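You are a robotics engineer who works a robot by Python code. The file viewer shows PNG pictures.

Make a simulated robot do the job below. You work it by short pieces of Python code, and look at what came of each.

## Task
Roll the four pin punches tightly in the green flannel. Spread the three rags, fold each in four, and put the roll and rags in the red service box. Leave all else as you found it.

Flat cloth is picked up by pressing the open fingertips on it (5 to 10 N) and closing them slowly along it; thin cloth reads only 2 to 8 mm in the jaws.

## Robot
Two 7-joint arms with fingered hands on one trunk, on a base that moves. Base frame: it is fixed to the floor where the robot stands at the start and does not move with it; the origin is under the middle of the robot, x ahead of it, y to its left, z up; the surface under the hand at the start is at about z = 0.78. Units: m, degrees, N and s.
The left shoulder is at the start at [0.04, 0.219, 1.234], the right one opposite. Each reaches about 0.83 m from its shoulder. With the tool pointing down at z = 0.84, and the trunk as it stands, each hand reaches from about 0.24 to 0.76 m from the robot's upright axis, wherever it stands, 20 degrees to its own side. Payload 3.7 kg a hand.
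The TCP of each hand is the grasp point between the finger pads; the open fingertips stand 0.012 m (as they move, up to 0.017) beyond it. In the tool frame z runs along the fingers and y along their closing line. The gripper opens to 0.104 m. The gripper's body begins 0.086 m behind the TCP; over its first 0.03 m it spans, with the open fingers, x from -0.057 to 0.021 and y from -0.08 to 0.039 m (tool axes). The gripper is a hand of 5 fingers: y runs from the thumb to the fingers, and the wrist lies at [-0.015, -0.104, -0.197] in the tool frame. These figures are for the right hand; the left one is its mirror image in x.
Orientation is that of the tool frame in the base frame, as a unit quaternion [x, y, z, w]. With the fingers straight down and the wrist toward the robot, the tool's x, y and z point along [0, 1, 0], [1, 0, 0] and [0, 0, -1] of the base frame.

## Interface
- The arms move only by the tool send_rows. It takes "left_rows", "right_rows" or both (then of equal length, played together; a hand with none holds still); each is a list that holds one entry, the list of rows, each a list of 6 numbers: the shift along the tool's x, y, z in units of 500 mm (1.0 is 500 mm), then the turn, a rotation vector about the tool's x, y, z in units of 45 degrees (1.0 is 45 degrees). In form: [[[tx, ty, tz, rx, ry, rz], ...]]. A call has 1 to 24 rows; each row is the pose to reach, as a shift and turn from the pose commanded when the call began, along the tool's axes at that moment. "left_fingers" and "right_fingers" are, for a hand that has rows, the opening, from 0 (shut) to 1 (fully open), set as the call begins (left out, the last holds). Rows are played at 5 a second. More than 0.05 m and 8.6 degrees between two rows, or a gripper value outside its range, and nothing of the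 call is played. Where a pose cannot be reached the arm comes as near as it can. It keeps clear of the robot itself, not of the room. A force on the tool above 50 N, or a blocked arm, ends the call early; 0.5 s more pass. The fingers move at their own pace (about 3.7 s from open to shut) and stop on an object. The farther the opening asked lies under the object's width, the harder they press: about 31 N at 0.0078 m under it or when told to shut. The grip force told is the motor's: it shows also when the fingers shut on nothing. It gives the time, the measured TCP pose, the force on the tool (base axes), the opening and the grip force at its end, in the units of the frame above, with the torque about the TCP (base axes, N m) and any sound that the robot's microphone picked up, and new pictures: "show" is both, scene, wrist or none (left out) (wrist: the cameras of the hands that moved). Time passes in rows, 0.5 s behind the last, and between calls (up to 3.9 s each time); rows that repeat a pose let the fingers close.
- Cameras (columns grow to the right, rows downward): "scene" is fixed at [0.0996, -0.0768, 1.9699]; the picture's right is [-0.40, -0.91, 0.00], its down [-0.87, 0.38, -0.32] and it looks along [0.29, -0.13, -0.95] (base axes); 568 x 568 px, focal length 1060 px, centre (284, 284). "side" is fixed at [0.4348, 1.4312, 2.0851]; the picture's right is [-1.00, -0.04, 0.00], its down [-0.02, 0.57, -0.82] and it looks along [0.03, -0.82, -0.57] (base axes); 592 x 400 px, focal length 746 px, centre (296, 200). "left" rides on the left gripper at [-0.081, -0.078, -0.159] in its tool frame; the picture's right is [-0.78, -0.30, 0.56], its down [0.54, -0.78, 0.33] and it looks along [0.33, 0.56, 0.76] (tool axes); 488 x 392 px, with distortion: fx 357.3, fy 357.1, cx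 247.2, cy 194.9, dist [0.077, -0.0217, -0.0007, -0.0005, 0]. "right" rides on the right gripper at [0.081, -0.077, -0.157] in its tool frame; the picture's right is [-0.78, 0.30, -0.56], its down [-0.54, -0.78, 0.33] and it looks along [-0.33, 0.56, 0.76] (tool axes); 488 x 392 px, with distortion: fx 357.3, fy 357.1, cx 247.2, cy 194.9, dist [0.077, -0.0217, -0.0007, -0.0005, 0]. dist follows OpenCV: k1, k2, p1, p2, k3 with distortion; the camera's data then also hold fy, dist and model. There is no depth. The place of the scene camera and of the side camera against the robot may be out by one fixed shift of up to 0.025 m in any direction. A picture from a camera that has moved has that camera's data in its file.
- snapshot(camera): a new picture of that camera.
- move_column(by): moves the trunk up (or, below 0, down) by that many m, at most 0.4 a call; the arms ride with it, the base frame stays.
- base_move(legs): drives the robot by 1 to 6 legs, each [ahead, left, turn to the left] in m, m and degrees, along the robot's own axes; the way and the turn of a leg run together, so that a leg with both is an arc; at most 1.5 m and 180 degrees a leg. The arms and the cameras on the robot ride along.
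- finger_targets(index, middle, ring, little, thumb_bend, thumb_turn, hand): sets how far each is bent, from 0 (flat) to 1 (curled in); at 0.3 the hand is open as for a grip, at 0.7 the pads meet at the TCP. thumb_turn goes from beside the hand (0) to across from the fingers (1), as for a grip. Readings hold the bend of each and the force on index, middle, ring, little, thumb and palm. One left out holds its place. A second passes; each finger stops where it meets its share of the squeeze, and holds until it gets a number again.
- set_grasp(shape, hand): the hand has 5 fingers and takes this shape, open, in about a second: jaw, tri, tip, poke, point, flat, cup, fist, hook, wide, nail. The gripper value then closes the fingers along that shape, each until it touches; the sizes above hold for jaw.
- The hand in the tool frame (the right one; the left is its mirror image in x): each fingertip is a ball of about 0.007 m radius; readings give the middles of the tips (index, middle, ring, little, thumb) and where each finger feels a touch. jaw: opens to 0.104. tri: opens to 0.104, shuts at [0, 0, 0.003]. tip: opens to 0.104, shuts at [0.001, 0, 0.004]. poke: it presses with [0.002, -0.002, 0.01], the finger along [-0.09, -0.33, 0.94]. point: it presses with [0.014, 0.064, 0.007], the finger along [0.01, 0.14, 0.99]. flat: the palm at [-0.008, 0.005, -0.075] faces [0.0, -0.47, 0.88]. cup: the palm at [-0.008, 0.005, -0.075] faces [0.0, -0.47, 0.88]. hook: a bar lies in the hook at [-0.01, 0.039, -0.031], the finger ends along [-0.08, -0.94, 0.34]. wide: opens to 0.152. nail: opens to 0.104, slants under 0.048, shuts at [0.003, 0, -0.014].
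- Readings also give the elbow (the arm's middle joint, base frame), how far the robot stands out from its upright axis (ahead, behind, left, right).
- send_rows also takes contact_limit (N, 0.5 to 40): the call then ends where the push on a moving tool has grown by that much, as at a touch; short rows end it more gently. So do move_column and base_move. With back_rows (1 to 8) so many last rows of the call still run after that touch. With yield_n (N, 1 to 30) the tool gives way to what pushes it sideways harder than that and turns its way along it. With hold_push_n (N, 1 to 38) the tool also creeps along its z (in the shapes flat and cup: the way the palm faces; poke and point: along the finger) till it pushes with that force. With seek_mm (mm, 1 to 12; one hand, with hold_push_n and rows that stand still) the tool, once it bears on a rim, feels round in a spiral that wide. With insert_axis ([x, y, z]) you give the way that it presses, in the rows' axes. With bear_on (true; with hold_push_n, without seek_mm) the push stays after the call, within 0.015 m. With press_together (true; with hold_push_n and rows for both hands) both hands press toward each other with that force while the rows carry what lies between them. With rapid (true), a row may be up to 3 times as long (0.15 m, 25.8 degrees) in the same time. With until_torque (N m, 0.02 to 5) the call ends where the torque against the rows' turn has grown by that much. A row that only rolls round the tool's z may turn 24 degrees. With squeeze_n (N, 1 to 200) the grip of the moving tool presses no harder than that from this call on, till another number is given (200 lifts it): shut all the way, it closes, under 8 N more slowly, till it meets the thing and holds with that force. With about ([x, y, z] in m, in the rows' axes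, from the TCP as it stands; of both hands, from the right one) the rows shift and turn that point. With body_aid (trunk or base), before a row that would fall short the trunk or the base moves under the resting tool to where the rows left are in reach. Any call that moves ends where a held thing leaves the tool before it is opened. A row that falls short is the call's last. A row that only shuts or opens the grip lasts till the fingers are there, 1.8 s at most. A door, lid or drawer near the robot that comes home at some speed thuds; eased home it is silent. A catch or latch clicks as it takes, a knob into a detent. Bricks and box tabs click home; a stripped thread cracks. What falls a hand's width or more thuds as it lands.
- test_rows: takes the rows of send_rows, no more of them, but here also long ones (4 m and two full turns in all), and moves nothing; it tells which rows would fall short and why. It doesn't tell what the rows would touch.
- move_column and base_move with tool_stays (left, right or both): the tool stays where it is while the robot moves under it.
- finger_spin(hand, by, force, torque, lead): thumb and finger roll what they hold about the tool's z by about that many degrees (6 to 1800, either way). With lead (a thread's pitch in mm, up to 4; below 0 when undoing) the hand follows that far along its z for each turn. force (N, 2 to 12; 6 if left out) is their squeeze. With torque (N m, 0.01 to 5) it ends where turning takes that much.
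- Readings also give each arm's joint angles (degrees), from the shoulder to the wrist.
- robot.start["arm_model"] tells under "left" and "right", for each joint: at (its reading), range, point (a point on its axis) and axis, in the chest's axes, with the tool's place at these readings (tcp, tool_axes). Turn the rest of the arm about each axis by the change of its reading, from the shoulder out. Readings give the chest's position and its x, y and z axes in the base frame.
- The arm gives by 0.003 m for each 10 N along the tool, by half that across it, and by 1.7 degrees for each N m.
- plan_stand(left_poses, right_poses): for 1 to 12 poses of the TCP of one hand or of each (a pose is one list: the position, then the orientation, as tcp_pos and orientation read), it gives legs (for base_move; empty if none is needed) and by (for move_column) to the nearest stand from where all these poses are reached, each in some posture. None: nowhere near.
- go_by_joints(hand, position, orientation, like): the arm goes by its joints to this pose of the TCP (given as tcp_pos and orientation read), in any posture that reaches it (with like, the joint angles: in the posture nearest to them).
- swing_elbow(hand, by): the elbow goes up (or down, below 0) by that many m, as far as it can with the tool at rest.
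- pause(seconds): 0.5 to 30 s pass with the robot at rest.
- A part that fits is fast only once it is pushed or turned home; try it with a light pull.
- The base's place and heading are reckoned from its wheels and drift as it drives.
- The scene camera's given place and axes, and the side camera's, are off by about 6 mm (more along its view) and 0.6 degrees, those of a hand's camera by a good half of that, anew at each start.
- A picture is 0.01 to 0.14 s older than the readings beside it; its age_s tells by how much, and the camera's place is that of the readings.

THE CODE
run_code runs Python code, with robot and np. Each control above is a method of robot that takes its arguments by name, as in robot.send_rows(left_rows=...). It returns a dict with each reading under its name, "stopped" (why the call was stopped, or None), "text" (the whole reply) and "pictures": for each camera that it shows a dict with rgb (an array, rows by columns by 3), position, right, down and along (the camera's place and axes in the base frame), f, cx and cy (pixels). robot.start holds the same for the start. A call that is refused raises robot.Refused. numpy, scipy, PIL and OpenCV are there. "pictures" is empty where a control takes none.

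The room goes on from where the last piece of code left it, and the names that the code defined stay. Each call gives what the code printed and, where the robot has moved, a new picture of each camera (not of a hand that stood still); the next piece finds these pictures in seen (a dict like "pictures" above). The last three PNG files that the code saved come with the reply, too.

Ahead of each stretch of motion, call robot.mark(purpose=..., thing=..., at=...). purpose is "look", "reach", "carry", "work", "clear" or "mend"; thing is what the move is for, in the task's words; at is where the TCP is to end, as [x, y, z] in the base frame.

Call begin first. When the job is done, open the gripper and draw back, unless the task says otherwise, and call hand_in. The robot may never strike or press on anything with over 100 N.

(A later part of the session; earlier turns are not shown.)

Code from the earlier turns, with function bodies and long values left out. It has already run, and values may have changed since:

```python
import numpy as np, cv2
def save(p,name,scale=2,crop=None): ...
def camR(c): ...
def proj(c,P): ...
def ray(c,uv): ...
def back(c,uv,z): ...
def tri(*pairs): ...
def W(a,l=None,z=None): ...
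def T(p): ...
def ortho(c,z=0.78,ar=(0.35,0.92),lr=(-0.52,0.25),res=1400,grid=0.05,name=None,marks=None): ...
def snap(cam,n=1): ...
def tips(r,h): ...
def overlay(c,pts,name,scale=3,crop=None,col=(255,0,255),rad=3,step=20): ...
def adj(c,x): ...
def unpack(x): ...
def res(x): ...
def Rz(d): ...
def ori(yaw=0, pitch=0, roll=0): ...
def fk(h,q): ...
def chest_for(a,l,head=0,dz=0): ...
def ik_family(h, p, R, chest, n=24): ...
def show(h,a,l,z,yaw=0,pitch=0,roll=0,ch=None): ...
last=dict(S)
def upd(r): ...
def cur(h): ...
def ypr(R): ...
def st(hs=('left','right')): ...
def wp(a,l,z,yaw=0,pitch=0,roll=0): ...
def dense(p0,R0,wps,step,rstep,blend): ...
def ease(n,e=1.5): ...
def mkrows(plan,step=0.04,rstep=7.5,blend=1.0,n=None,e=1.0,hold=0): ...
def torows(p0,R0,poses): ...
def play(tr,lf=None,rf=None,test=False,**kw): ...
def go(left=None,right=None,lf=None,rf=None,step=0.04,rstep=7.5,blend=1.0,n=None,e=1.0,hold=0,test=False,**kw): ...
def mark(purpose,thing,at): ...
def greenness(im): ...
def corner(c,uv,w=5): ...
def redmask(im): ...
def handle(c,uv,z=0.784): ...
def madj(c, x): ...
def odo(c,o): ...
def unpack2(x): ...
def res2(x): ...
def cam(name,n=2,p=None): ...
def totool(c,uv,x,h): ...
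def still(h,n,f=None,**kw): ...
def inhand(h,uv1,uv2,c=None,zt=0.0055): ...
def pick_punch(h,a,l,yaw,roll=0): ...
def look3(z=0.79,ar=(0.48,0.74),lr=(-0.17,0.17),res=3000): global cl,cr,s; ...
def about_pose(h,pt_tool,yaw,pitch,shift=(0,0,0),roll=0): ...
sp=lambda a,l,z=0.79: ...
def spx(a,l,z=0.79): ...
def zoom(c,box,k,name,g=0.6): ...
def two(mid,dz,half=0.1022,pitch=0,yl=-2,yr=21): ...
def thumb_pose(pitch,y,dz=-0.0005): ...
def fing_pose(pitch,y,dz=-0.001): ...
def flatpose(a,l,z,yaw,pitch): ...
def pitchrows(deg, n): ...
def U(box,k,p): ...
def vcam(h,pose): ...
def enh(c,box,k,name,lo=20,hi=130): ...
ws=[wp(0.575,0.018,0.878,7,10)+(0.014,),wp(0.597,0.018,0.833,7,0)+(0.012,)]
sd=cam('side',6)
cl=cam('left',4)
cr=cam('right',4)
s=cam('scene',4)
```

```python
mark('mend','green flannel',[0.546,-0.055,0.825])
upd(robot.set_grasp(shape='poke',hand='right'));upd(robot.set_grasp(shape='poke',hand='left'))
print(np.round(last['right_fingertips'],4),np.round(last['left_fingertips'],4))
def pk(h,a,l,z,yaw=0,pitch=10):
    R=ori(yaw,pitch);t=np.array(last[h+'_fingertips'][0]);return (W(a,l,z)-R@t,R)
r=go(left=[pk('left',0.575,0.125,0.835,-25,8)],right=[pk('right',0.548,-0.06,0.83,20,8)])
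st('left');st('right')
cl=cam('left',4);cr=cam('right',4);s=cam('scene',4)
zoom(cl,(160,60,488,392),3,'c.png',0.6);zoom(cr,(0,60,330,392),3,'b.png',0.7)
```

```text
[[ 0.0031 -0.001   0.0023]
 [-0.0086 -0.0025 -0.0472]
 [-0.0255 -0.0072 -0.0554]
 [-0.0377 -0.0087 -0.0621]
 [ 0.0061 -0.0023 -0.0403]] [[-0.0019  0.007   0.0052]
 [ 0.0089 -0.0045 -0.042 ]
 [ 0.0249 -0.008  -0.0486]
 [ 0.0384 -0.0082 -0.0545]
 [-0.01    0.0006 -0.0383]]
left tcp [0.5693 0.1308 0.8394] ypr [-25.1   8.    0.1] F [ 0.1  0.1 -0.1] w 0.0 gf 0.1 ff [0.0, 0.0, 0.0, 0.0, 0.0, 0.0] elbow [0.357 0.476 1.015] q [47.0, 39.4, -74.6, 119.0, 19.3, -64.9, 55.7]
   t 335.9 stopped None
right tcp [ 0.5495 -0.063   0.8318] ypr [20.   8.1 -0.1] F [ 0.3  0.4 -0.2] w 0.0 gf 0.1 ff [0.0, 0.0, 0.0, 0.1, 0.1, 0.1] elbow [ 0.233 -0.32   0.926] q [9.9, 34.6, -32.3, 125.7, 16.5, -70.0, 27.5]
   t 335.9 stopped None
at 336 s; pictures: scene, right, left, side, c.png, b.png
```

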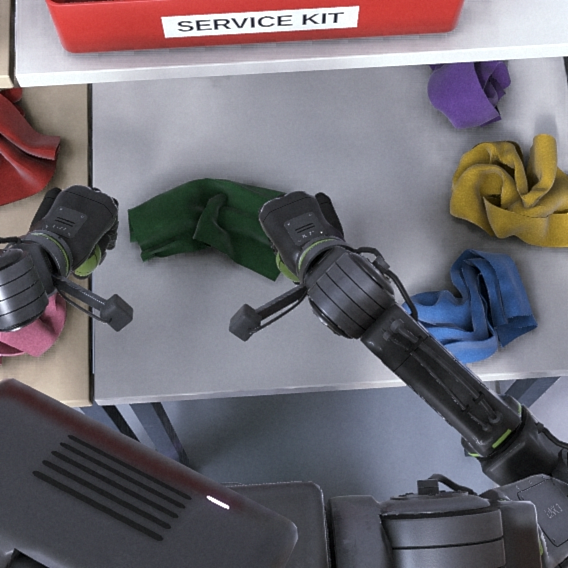

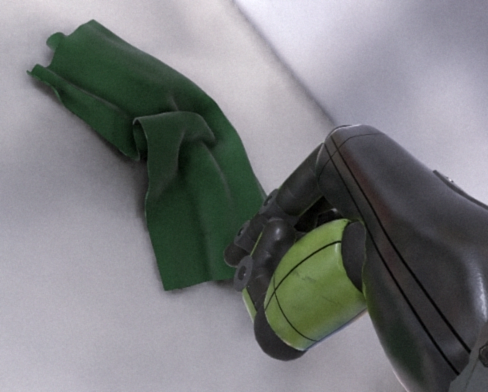

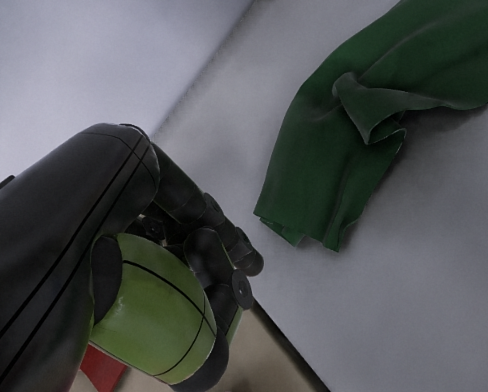

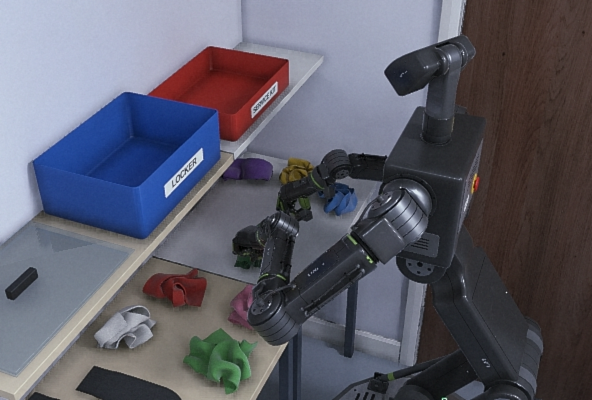

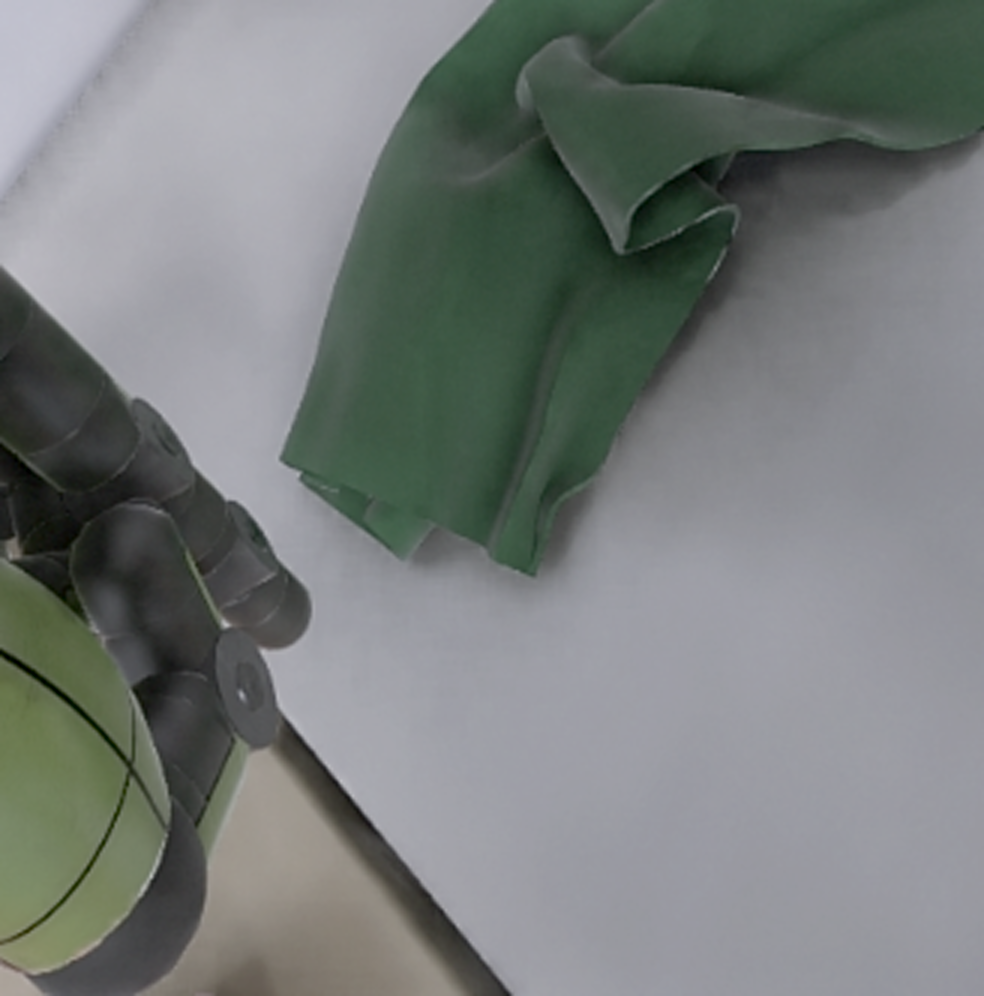

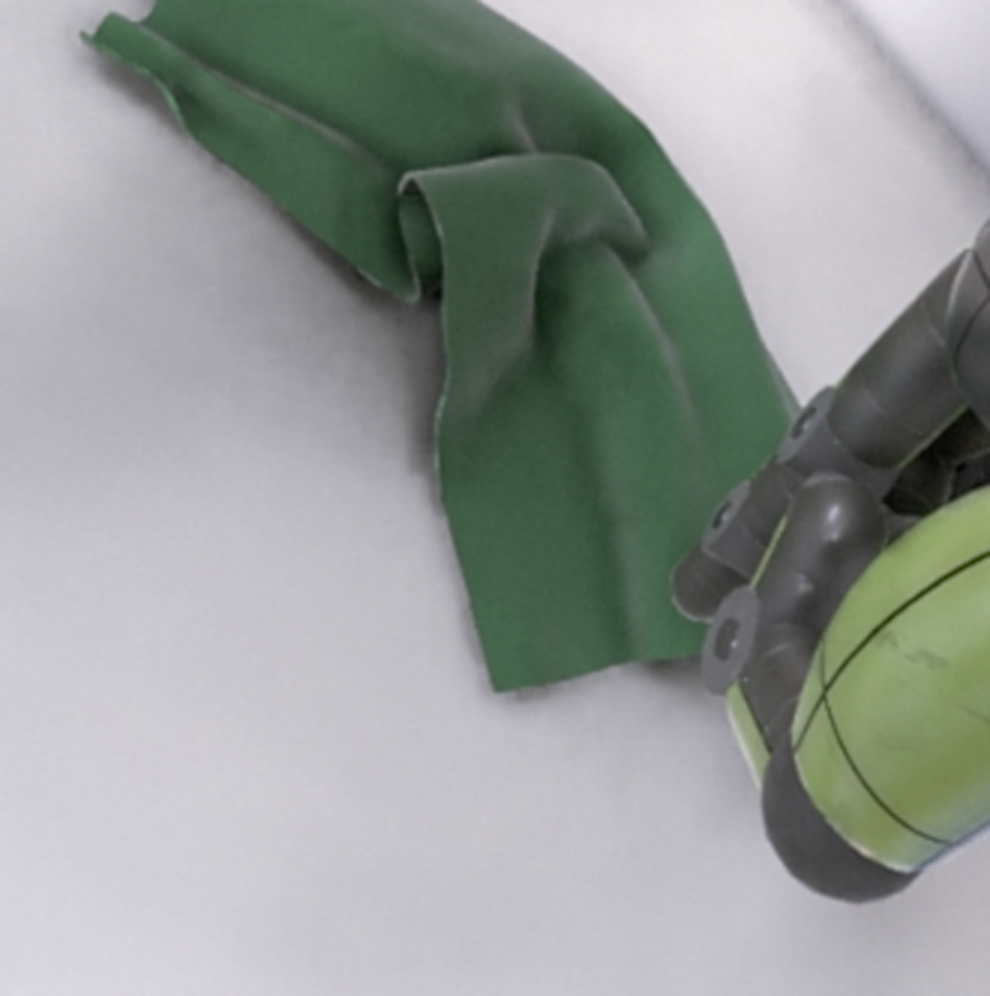

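```python
bl=(160,60);br=(0,60)
for nm,pl,pr in (('L corner',(535,575),(82,35)),('edge bend',(600,470),(186,132)),('pleat tip',(620,252),(405,180)),('pleat base',(737,208),(415,300))):
    p,e=tri((cl,U(bl,3,pl)),(cr,U(br,3,pr)));print(nm,np.round(T(p),4),np.round(e,4))
print('Rcorner',np.round(T(back(cr,U(br,3,(497,690)),0.78)),4),np.round(T(back(cr,U(br,3,(530,630)),0.78)),4),np.round(T(back(s,(275,281),0.78)),4))
print('Lspot',np.round(T(back(cl,U(bl,3,(565,450)),0.784)),4))
print(np.round(last['right_fingertips'][0],4),np.round(last['left_fingertips'][0],4))
```

```text
L corner [0.5609 0.0961 0.7884] [0.0006 0.0006]
edge bend [0.5643 0.0716 0.7872] [0.001 0.001]
pleat tip [0.579  0.036  0.8084] [0.0001 0.0001]
pleat base [0.5694 0.0163 0.7986] [0.0013 0.0013]
Rcorner [ 0.5312 -0.0542  0.78  ] [ 0.5457 -0.0508  0.78  ] [ 0.5321 -0.0551  0.78  ]
Lspot [0.5769 0.0713 0.784 ]
[ 0.0031 -0.001   0.0023] [-0.0024  0.0005  0.0029]
at 336 s; pictures: none, as the robot has not moved
```

```python
mark('mend','green flannel',[0.518,-0.106,0.787])
r=go(left=[pk('left',0.571,0.088,0.812,-32,8),pk('left',0.571,0.083,0.793,-33,8)+(0.008,)],right=[pk('right',0.546,-0.053,0.808,27,8),pk('right',0.546,-0.052,0.788,28,8)+(0.008,)])
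r=still(['left','right'],3,None,hold_push_n=4);st('left');st('right')
zl=T(tips(last,'left')[0])[2];zr=T(tips(last,'right')[0])[2];print(zl,zr)
r=go(left=[pk('left',0.562,0.092,zl,-25,8)+(0.006,),pk('left',0.545,0.098,zl,-15,8)+(0.006,)],right=[pk('right',0.537,-0.083,zr,20,8)+(0.01,),pk('right',0.522,-0.104,zr,12,8)+(0.01,)],hold_push_n=4,e=0)
st('left');st('right')
cl=cam('left',4);cr=cam('right',4);s=cam('scene',4)
zoom(cl,(160,0,488,332),3,'c.png',0.6);zoom(cr,(0,0,330,332),3,'b.png',0.7);ortho(s,0.79,ar=(0.48,0.70),lr=(-0.15,0.15),res=3500,grid=0.02,name='o1.png')
```

```text
left tcp [0.5715 0.086  0.7923] ypr [-33.    8.3  -0.1] F [0.2 0.2 4.1] w 0.0 gf 0.1 ff [0.1, 0.0, 0.0, 0.1, 0.0, 0.1] elbow [0.365 0.444 0.993] q [44.8, 32.6, -78.0, 108.8, 17.3, -55.4, 50.0]
   t 338.9 stopped None
right tcp [ 0.5477 -0.0536  0.7874] ypr [27.9  8.2  0.2] F [0.1 0.5 4.5] w 0.0 gf 0.1 ff [0.4, 0.0, 0.0, 0.0, 0.0, 0.0] elbow [ 0.225 -0.327  0.929] q [8.5, 36.1, -35.3, 118.5, 20.6, -57.8, 20.1]
   t 338.9 stopped None
0.789506596312397 0.7842805726670203
left tcp [0.5445 0.1    0.7924] ypr [-14.9   7.9  -0.1] F [ 0.4 -0.   2.2] w 0.0 gf 0.0 ff [0.0, 0.0, 0.1, 0.0, 0.0, 0.0] elbow [0.34  0.431 0.961] q [36.6, 29.8, -74.7, 115.4, 2.9, -74.3, 65.4]
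   t 340.6 stopped None
right tcp [ 0.5229 -0.1068  0.7879] ypr [12.2  7.8  0.1] F [0.1 0.9 2.7] w 0.0 gf 0.1 ff [0.0, 0.0, 0.1, 0.1, 0.0, 0.0] elbow [ 0.174 -0.333  0.927] q [-2.9, 37.0, -27.1, 125.5, 8.6, -62.8, 32.8]
   t 340.6 stopped None
at 341 s; pictures: scene, right, left, side, c.png, b.png, o1.png
```

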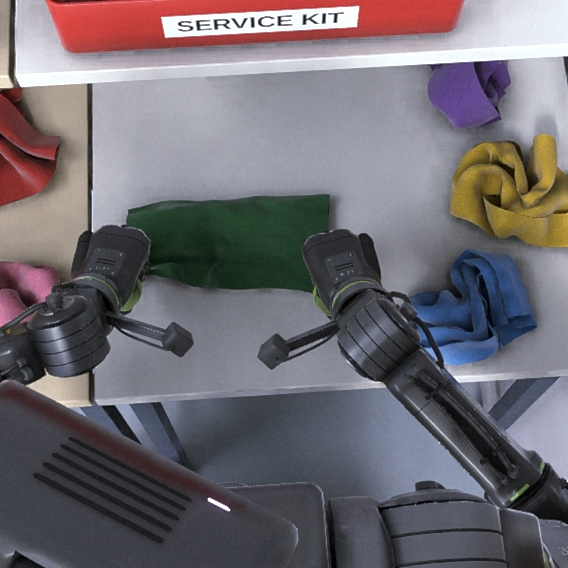

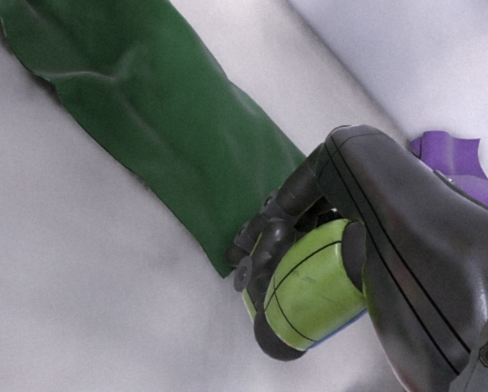

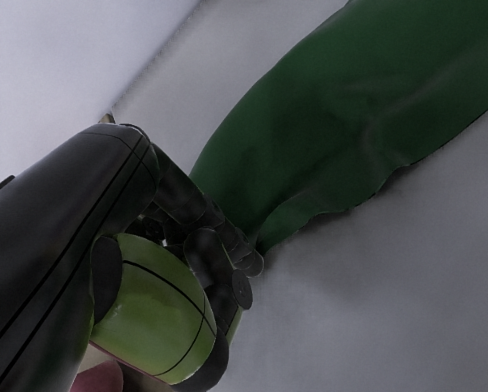

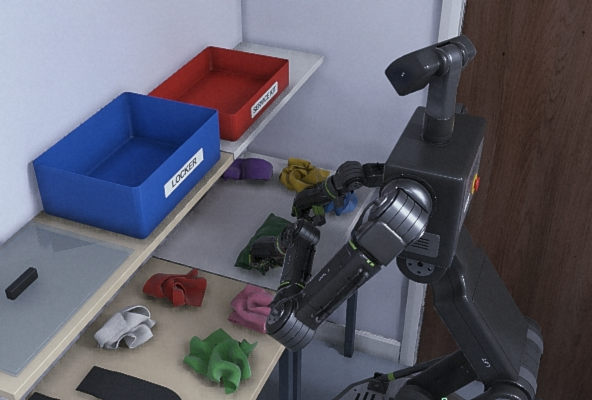

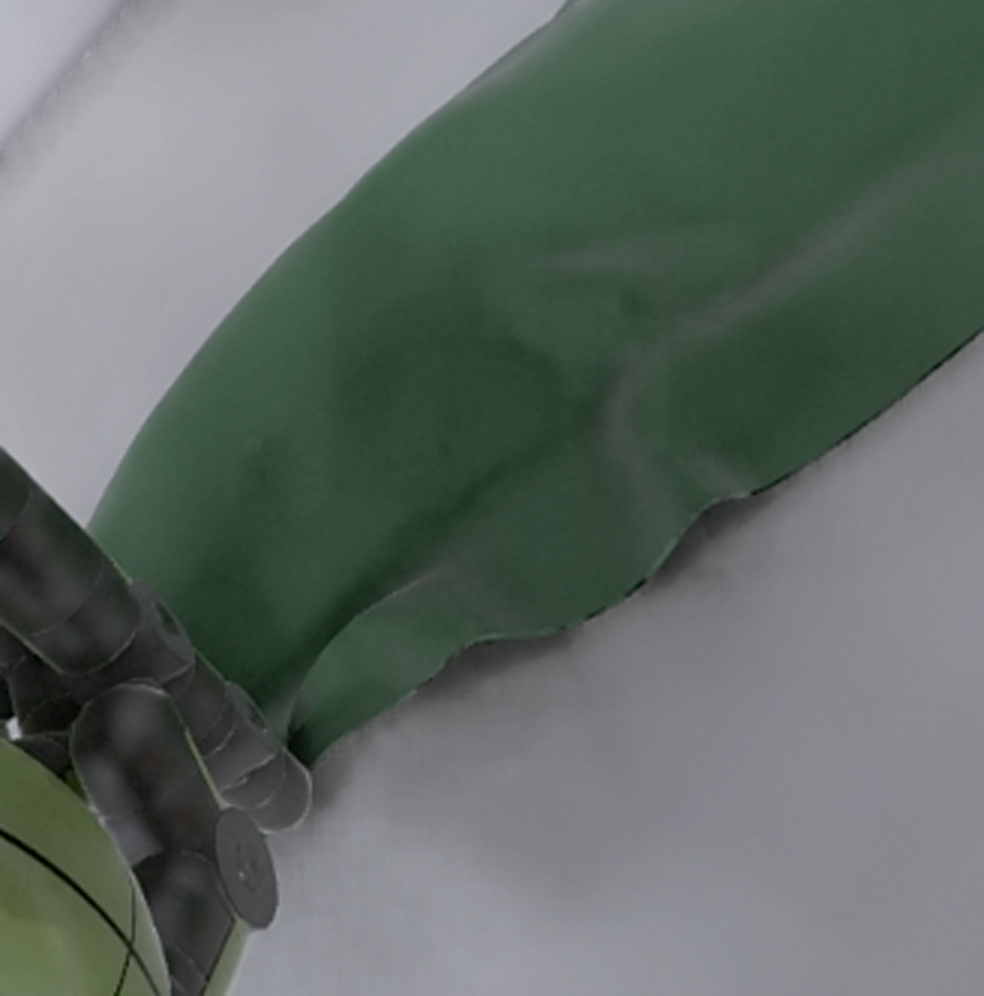

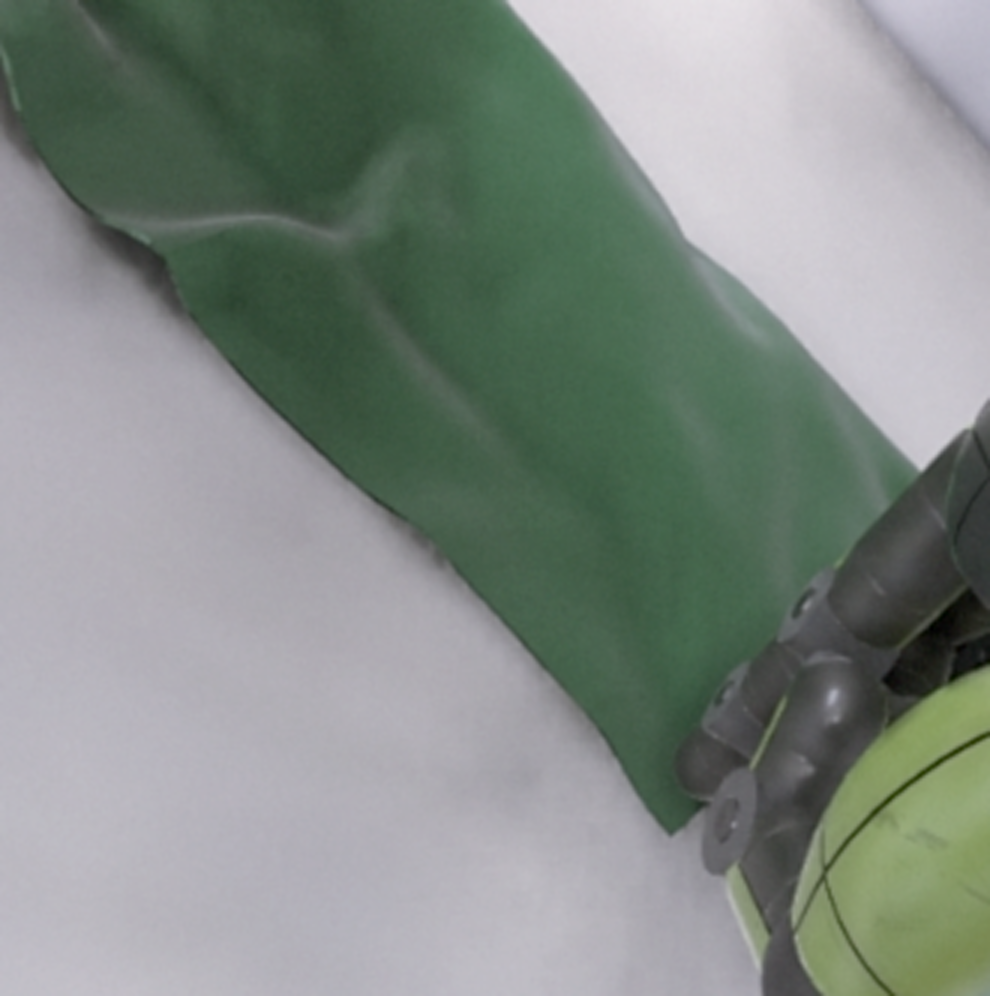

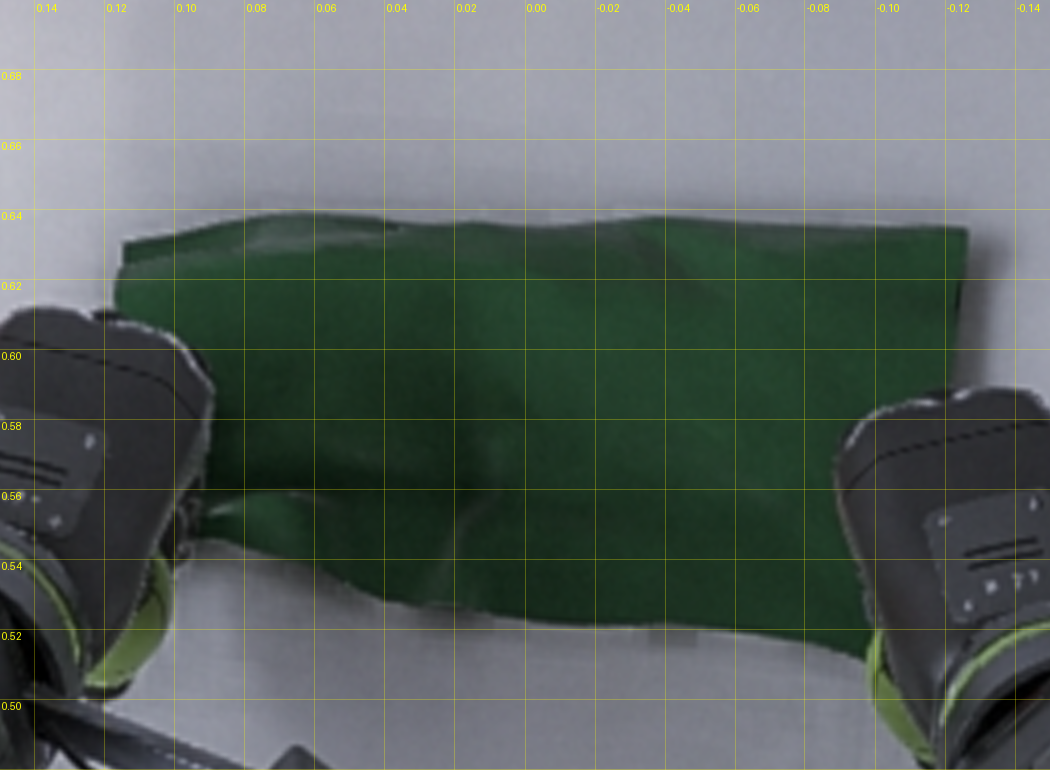

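```python
mark('work','green flannel',[0.512,-0.108,0.787])
r=go(left=[pk('left',0.532,0.100,zl,-13,8)+(0.004,)],right=[pk('right',0.512,-0.106,zr,10,8)+(0.004,)],hold_push_n=4.5,e=0)
st('left');st('right')
cl=cam('left',4);cr=cam('right',4);s=cam('scene',4)
enh(cl,(160,0,488,332),3,'c.png',5,120);enh(cr,(0,0,330,332),3,'b.png',15,150);ortho(s,0.79,ar=(0.48,0.70),lr=(-0.15,0.15),res=3500,grid=0.02,name='o1.png')
```

```text
left tcp [0.5313 0.1027 0.7925] ypr [-13.3   8.2   0.4] F [ 0.9 -0.1  4.2] w 0.0 gf 0.0 ff [0.0, 0.0, 0.0, 0.1, 0.0, 0.0] elbow [0.333 0.43  0.955] q [34.8, 29.7, -75.1, 117.6, -0.1, -77.5, 67.1]
   t 342.1 stopped None
right tcp [ 0.512  -0.1103  0.7879] ypr [ 9.7  8.3 -0.2] F [1.  0.5 2.2] w 0.0 gf 0.0 ff [0.1, 0.0, 0.0, 0.0, 0.1, 0.0] elbow [ 0.16  -0.331  0.926] q [-6.1, 36.4, -26.2, 127.6, 4.6, -63.6, 35.1]
   t 342.1 stopped None
at 343 s; pictures: scene, right, left, side, c.png, b.png, o1.png
```

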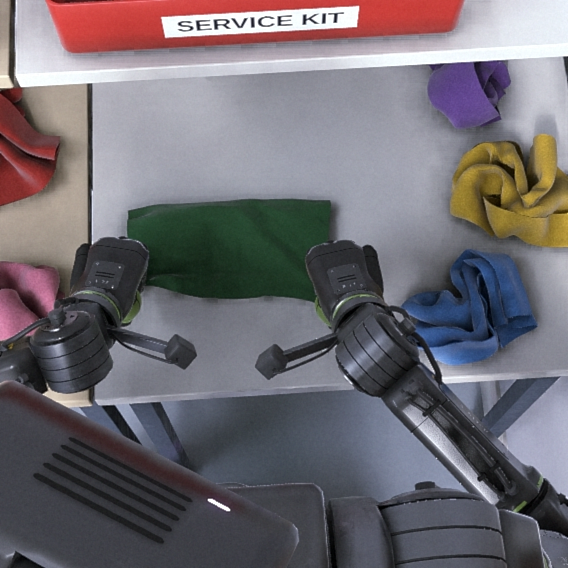

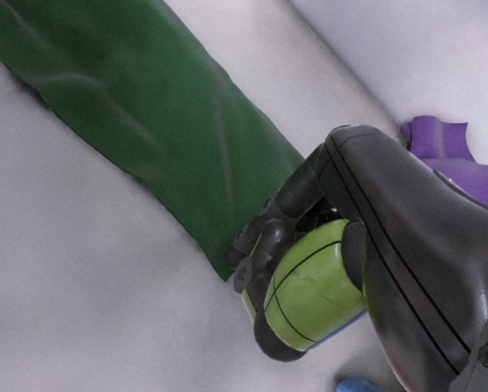

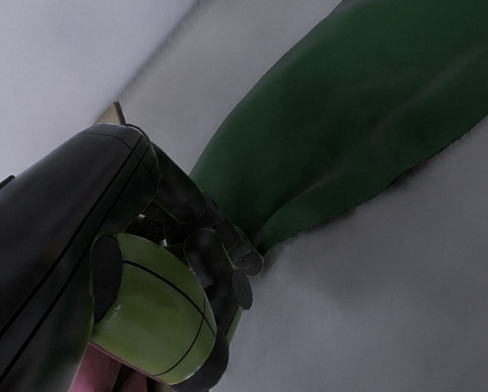

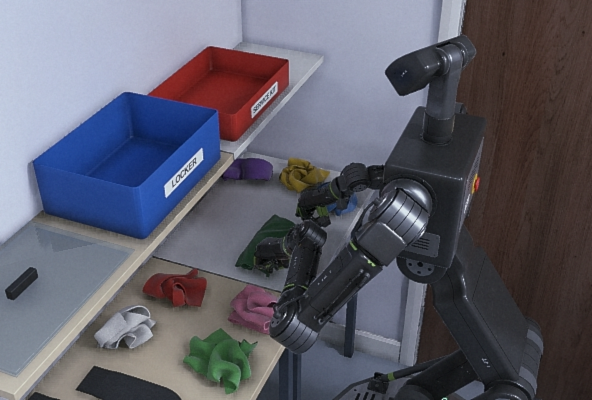

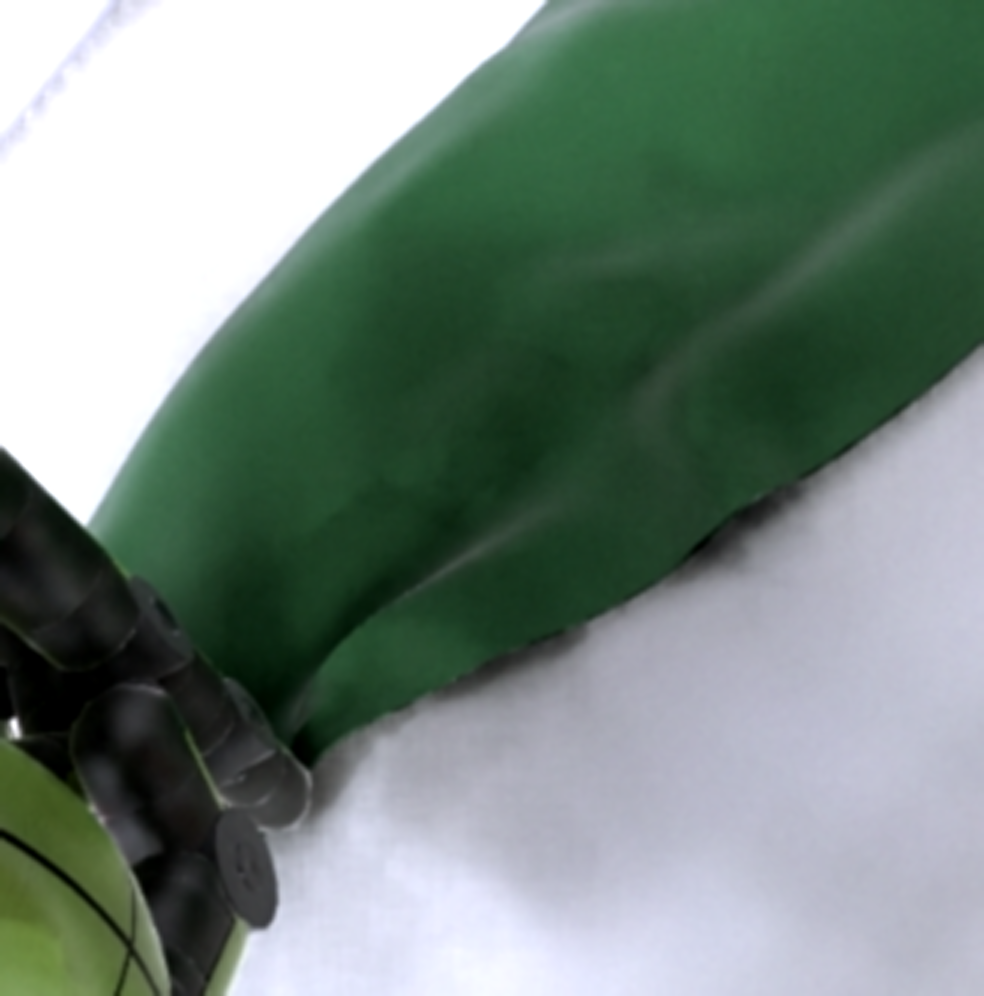

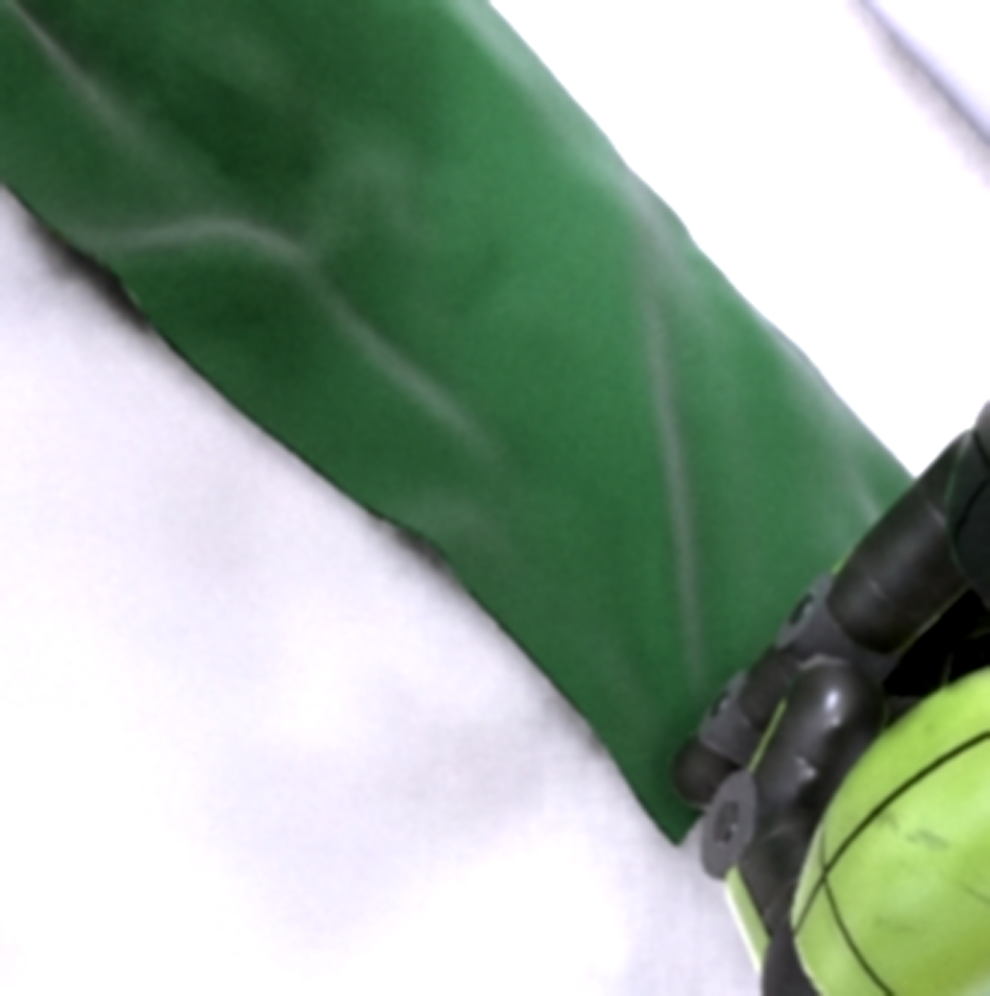

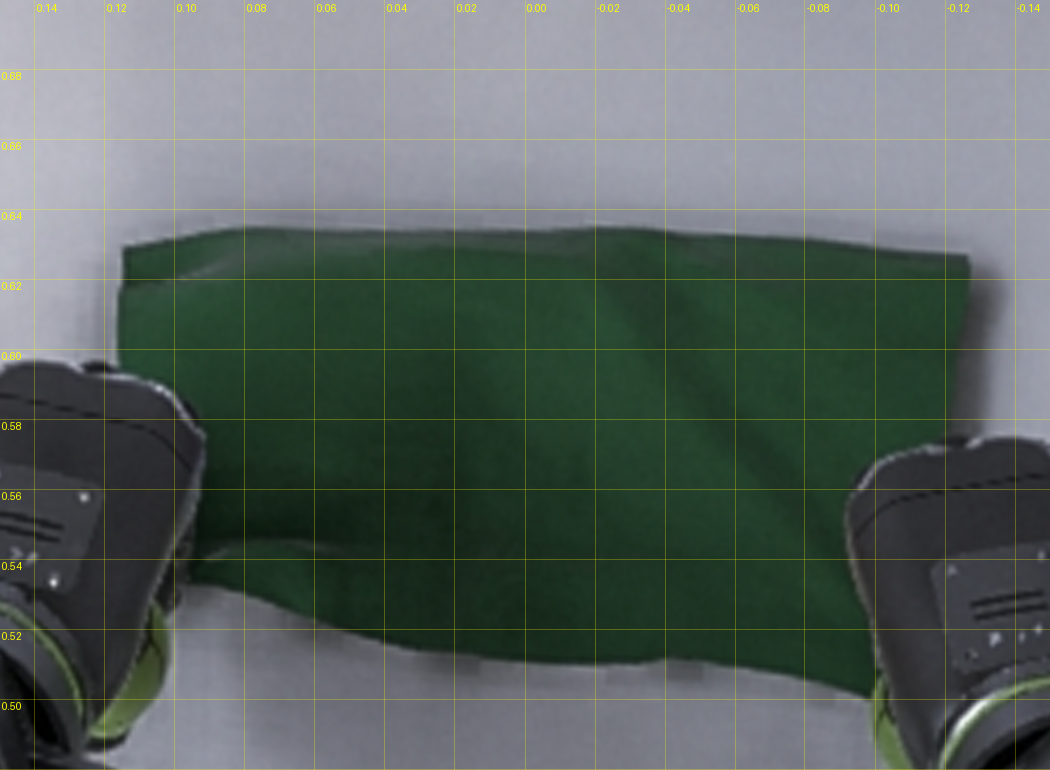

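```python
r=go(left=[pk('left',0.515,0.101,zl,-12,8)+(0.004,)],right=[pk('right',0.502,-0.106,zr,9,8)+(0.004,)],hold_push_n=5,e=0)
st('left');st('right')
cl=cam('left',4);cr=cam('right',4);s=cam('scene',4);sd=cam('side',6)
enh(cl,(160,0,488,332),3,'c.png',5,120);enh(cr,(0,0,330,332),3,'b.png',15,150);ortho(s,0.79,ar=(0.48,0.70),lr=(-0.15,0.15),res=3500,grid=0.02,name='o1.png')
```

```text
left tcp [0.5138 0.1042 0.791 ] ypr [-11.8   7.7  -0.1] F [ 0.6 -0.2  2.2] w 0.0 gf 0.0 ff [0.0, 0.1, 0.0, 0.0, 0.0, 0.0] elbow [0.323 0.431 0.95 ] q [32.7, 29.9, -75.3, 120.0, -1.9, -80.1, 68.6]
   t 344.2 stopped None
right tcp [ 0.5028 -0.1079  0.7883] ypr [ 9.2  8.1 -0.1] F [1.5 0.6 4.7] w 0.0 gf 0.1 ff [0.0, 0.0, 0.0, 0.1, 0.0, 0.1] elbow [ 0.153 -0.33   0.925] q [-7.6, 36.1, -26.3, 129.0, 3.2, -64.4, 35.8]
   t 344.2 stopped None
at 344 s; pictures: scene, right, left, side, c.png, b.png, o1.png
```

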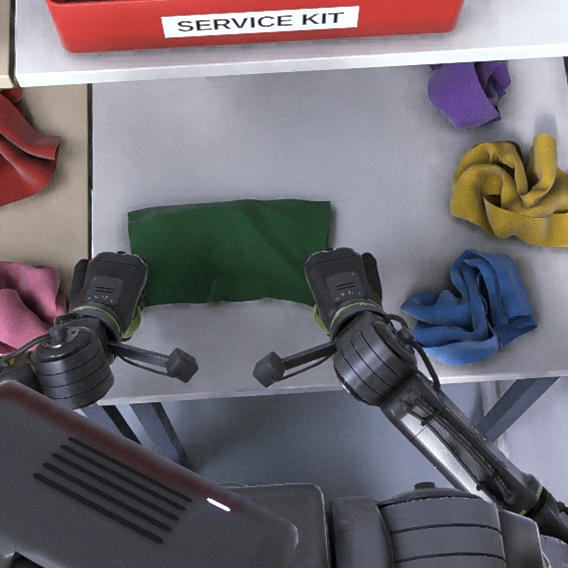

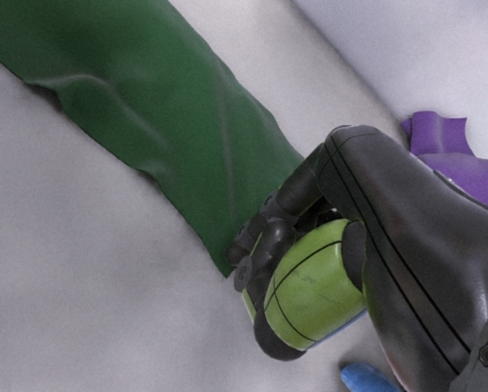

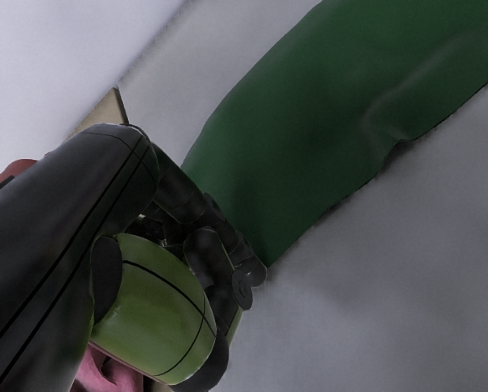

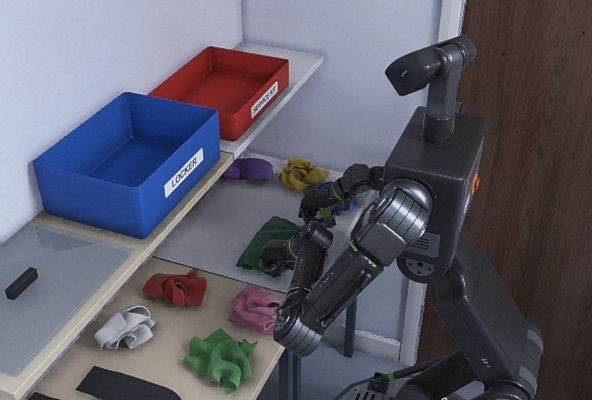

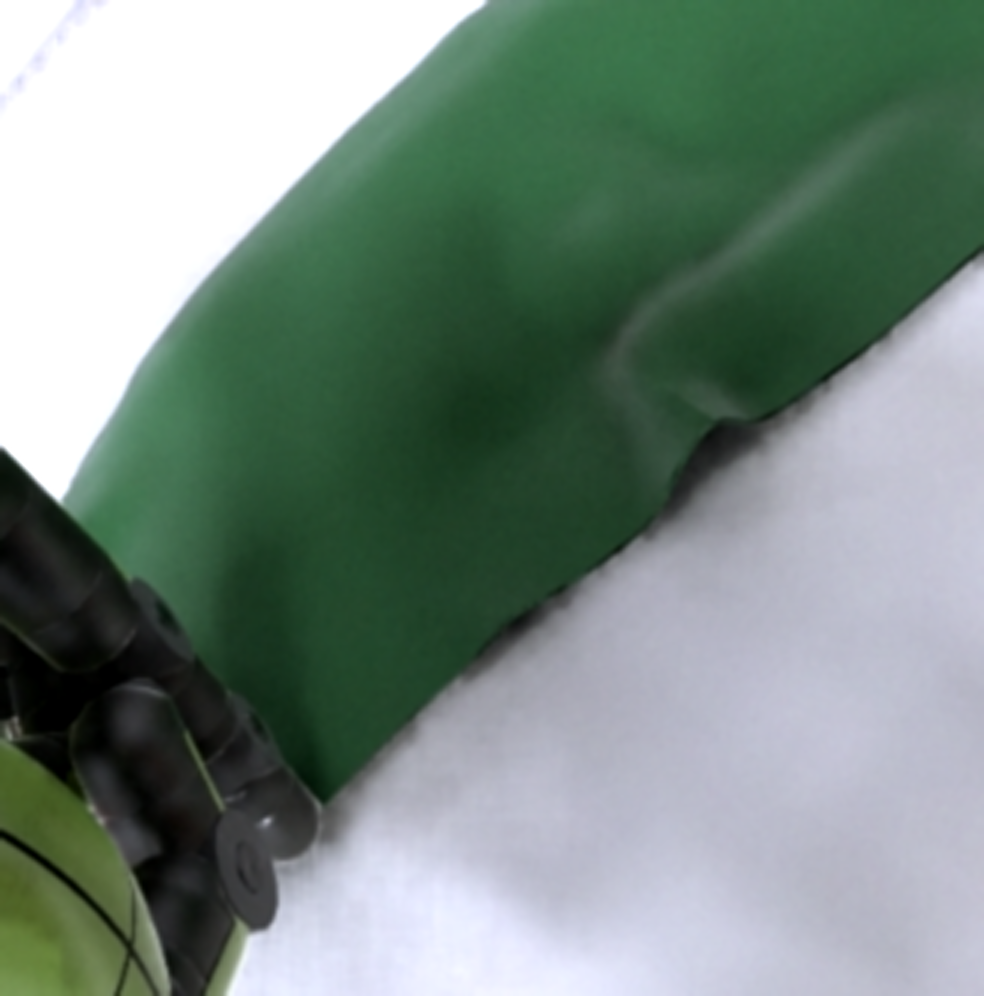

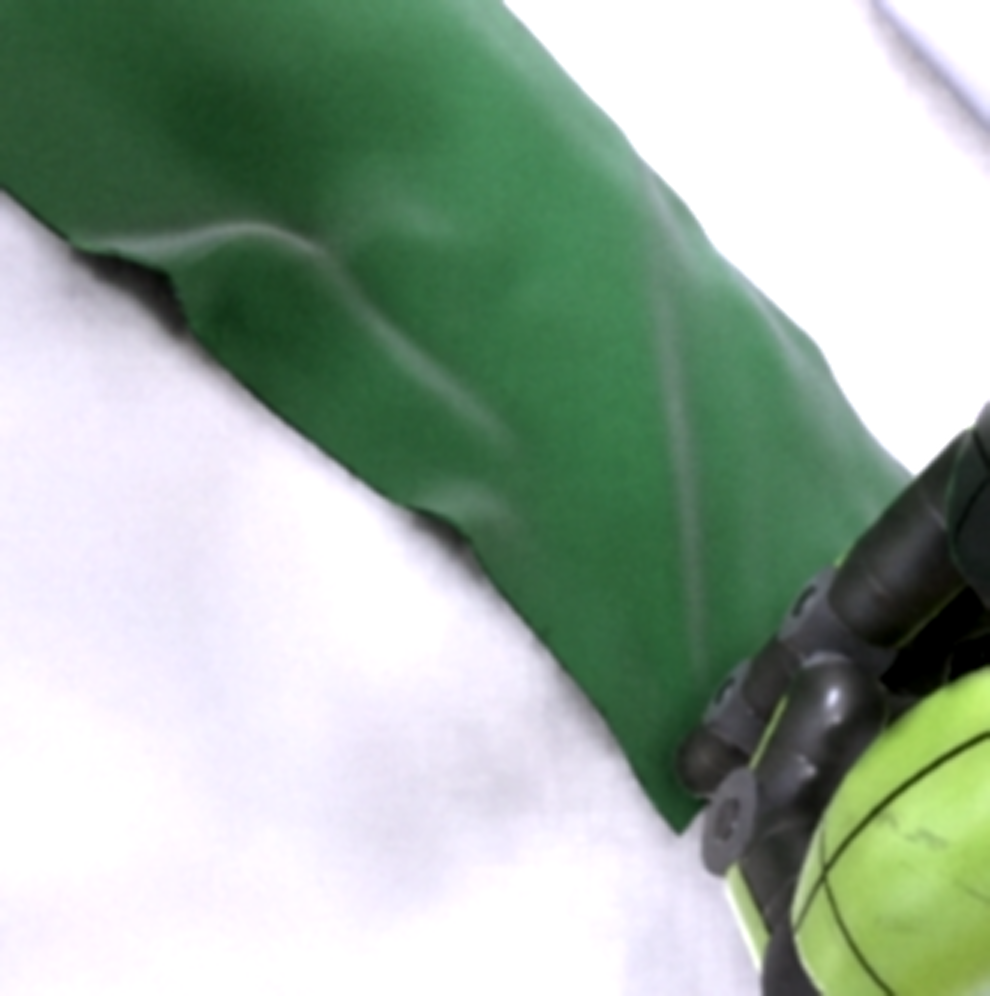

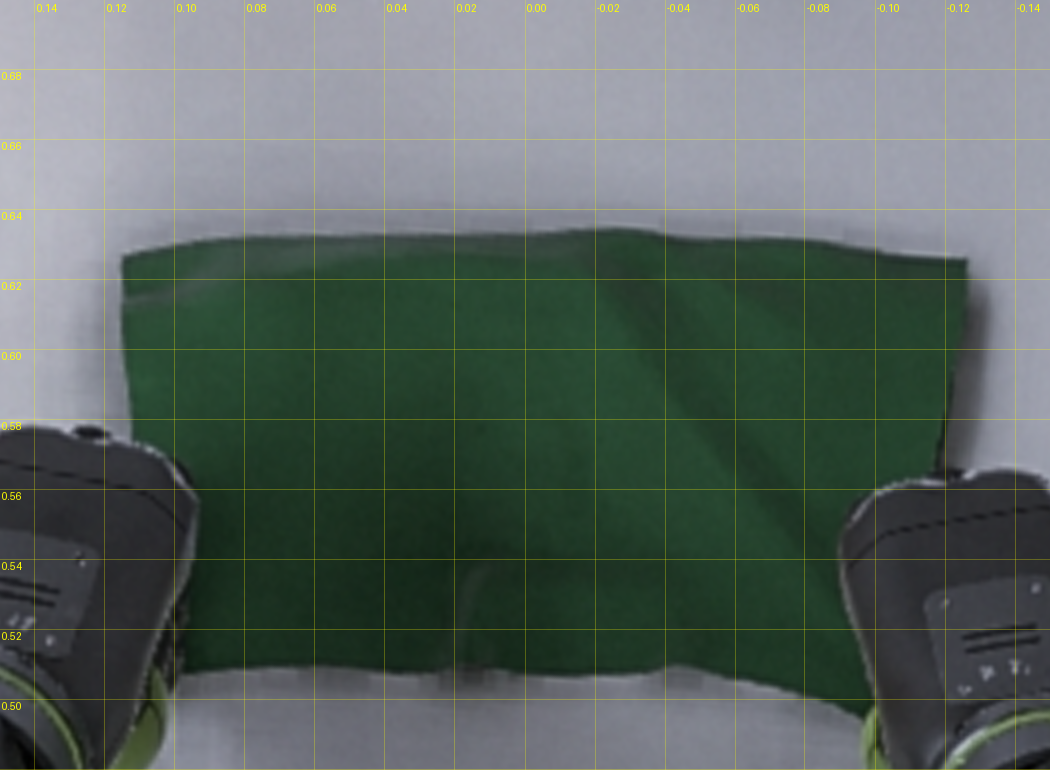

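```python
def gmask(c):
    im=cv2.GaussianBlur(c['rgb'].astype(np.float32),(0,0),0.6);return (im[...,1]-0.5*(im[...,0]+im[...,2]))/(im.sum(2)/3+5)
def front(c,l,z,a0=0.60,a1=0.72,th=0.08):
    aa=np.arange(a0,a1,0.0005);P=np.array([W(a,l,z) for a in aa]);uv=proj(c,P).astype(np.float32)
    g=cv2.remap(gmask(c),uv[:,0][None],uv[:,1][None],cv2.INTER_LINEAR)[0]
    i=np.where(g>th)[0];return round(aa[i.max()],4) if len(i) else None
for l in (0.07,0.04,0.01,-0.02,-0.06):
    print(l,[(z,front(s,l,z),front(cl,l,z),front(cr,l,z)) for z in (0.785,0.795,0.805)])
enh(sd,(220,190,320,285),9,'o1.png',5,120)
```

```text
0.07 [(0.785, np.float64(0.6335), np.float64(0.649), None), (0.795, np.float64(0.6295), np.float64(0.632), None), (0.805, np.float64(0.625), np.float64(0.6145), None)]
0.04 [(0.785, np.float64(0.6335), np.float64(0.6525), np.float64(0.6045)), (0.795, np.float64(0.6295), np.float64(0.6355), None), (0.805, np.float64(0.625), np.float64(0.6185), None)]
0.01 [(0.785, np.float64(0.634), np.float64(0.652), np.float64(0.641)), (0.795, np.float64(0.6295), np.float64(0.635), np.float64(0.6245)), (0.805, np.float64(0.6255), np.float64(0.618), np.float64(0.608))]
-0.02 [(0.785, np.float64(0.636), np.float64(0.649), np.float64(0.6355)), (0.795, np.float64(0.6315), np.float64(0.6325), np.float64(0.62)), (0.805, np.float64(0.627), np.float64(0.615), np.float64(0.6045))]
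-0.06 [(0.785, np.float64(0.6335), None, np.float64(0.628)), (0.795, np.float64(0.6295), None, np.float64(0.6115)), (0.805, np.float64(0.625), None, None)]
at 344 s; pictures: o1.png
```

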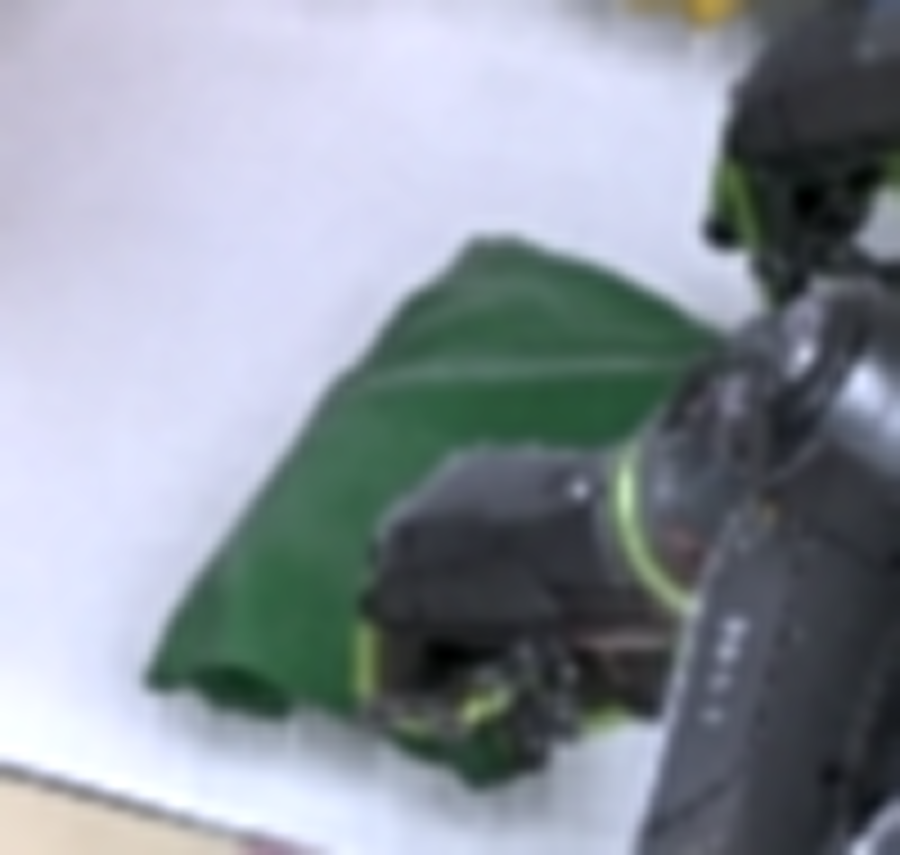

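```python
mark('reach','green flannel',[0.588,-0.104,0.80])
r=go(left=[pk('left',0.516,0.102,0.805,-12,8)+(0.012,),wp(0.55,0.11,0.835,-10,6),wp(0.585,0.108,0.838,-8,6)],right=[pk('right',0.503,-0.106,0.80,9,8)+(0.012,),wp(0.55,-0.11,0.83,8,6),wp(0.585,-0.108,0.833,8,6)])
upd(robot.set_grasp(shape='jaw',hand='right'));upd(robot.set_grasp(shape='jaw',hand='left'))
r=go(left=[wp(0.588,0.104,0.828,-8,6)],right=[wp(0.588,-0.105,0.823,8,6)],lf=0.22,rf=0.22,n=8)
st('left');st('right')
cl=cam('left',4);cr=cam('right',4);s=cam('scene',4);sd=cam('side',6)
enh(cl,(160,0,488,392),3,'c.png',5,130);enh(cr,(0,0,330,392),3,'b.png',15,170);enh(sd,(220,190,320,285),9,'o1.png',5,120)
```

```text
left tcp [0.5878 0.1037 0.8274] ypr [-7.7  6.  -0. ] F [ 0.1 -0.2  0. ] w 0.0234 gf 0.2 ff [0.0, 0.0, 0.1, 0.0, 0.0, 0.1] elbow [0.366 0.408 0.97 ] q [41.4, 25.4, -68.7, 111.5, 9.5, -82.0, 64.3]
   t 351.3 stopped None
right tcp [ 0.5872 -0.1056  0.8233] ypr [ 8.   6.  -0.3] F [-0.2  0.2 -0.3] w 0.0247 gf 0.1 ff [0.1, 0.0, 0.0, 0.0, 0.1, 0.0] elbow [ 0.242 -0.305  0.919] q [11.5, 31.1, -26.9, 119.0, 13.4, -73.9, 30.4]
   t 351.3 stopped None
at 351 s; pictures: scene, right, left, side, c.png, b.png, o1.png
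```

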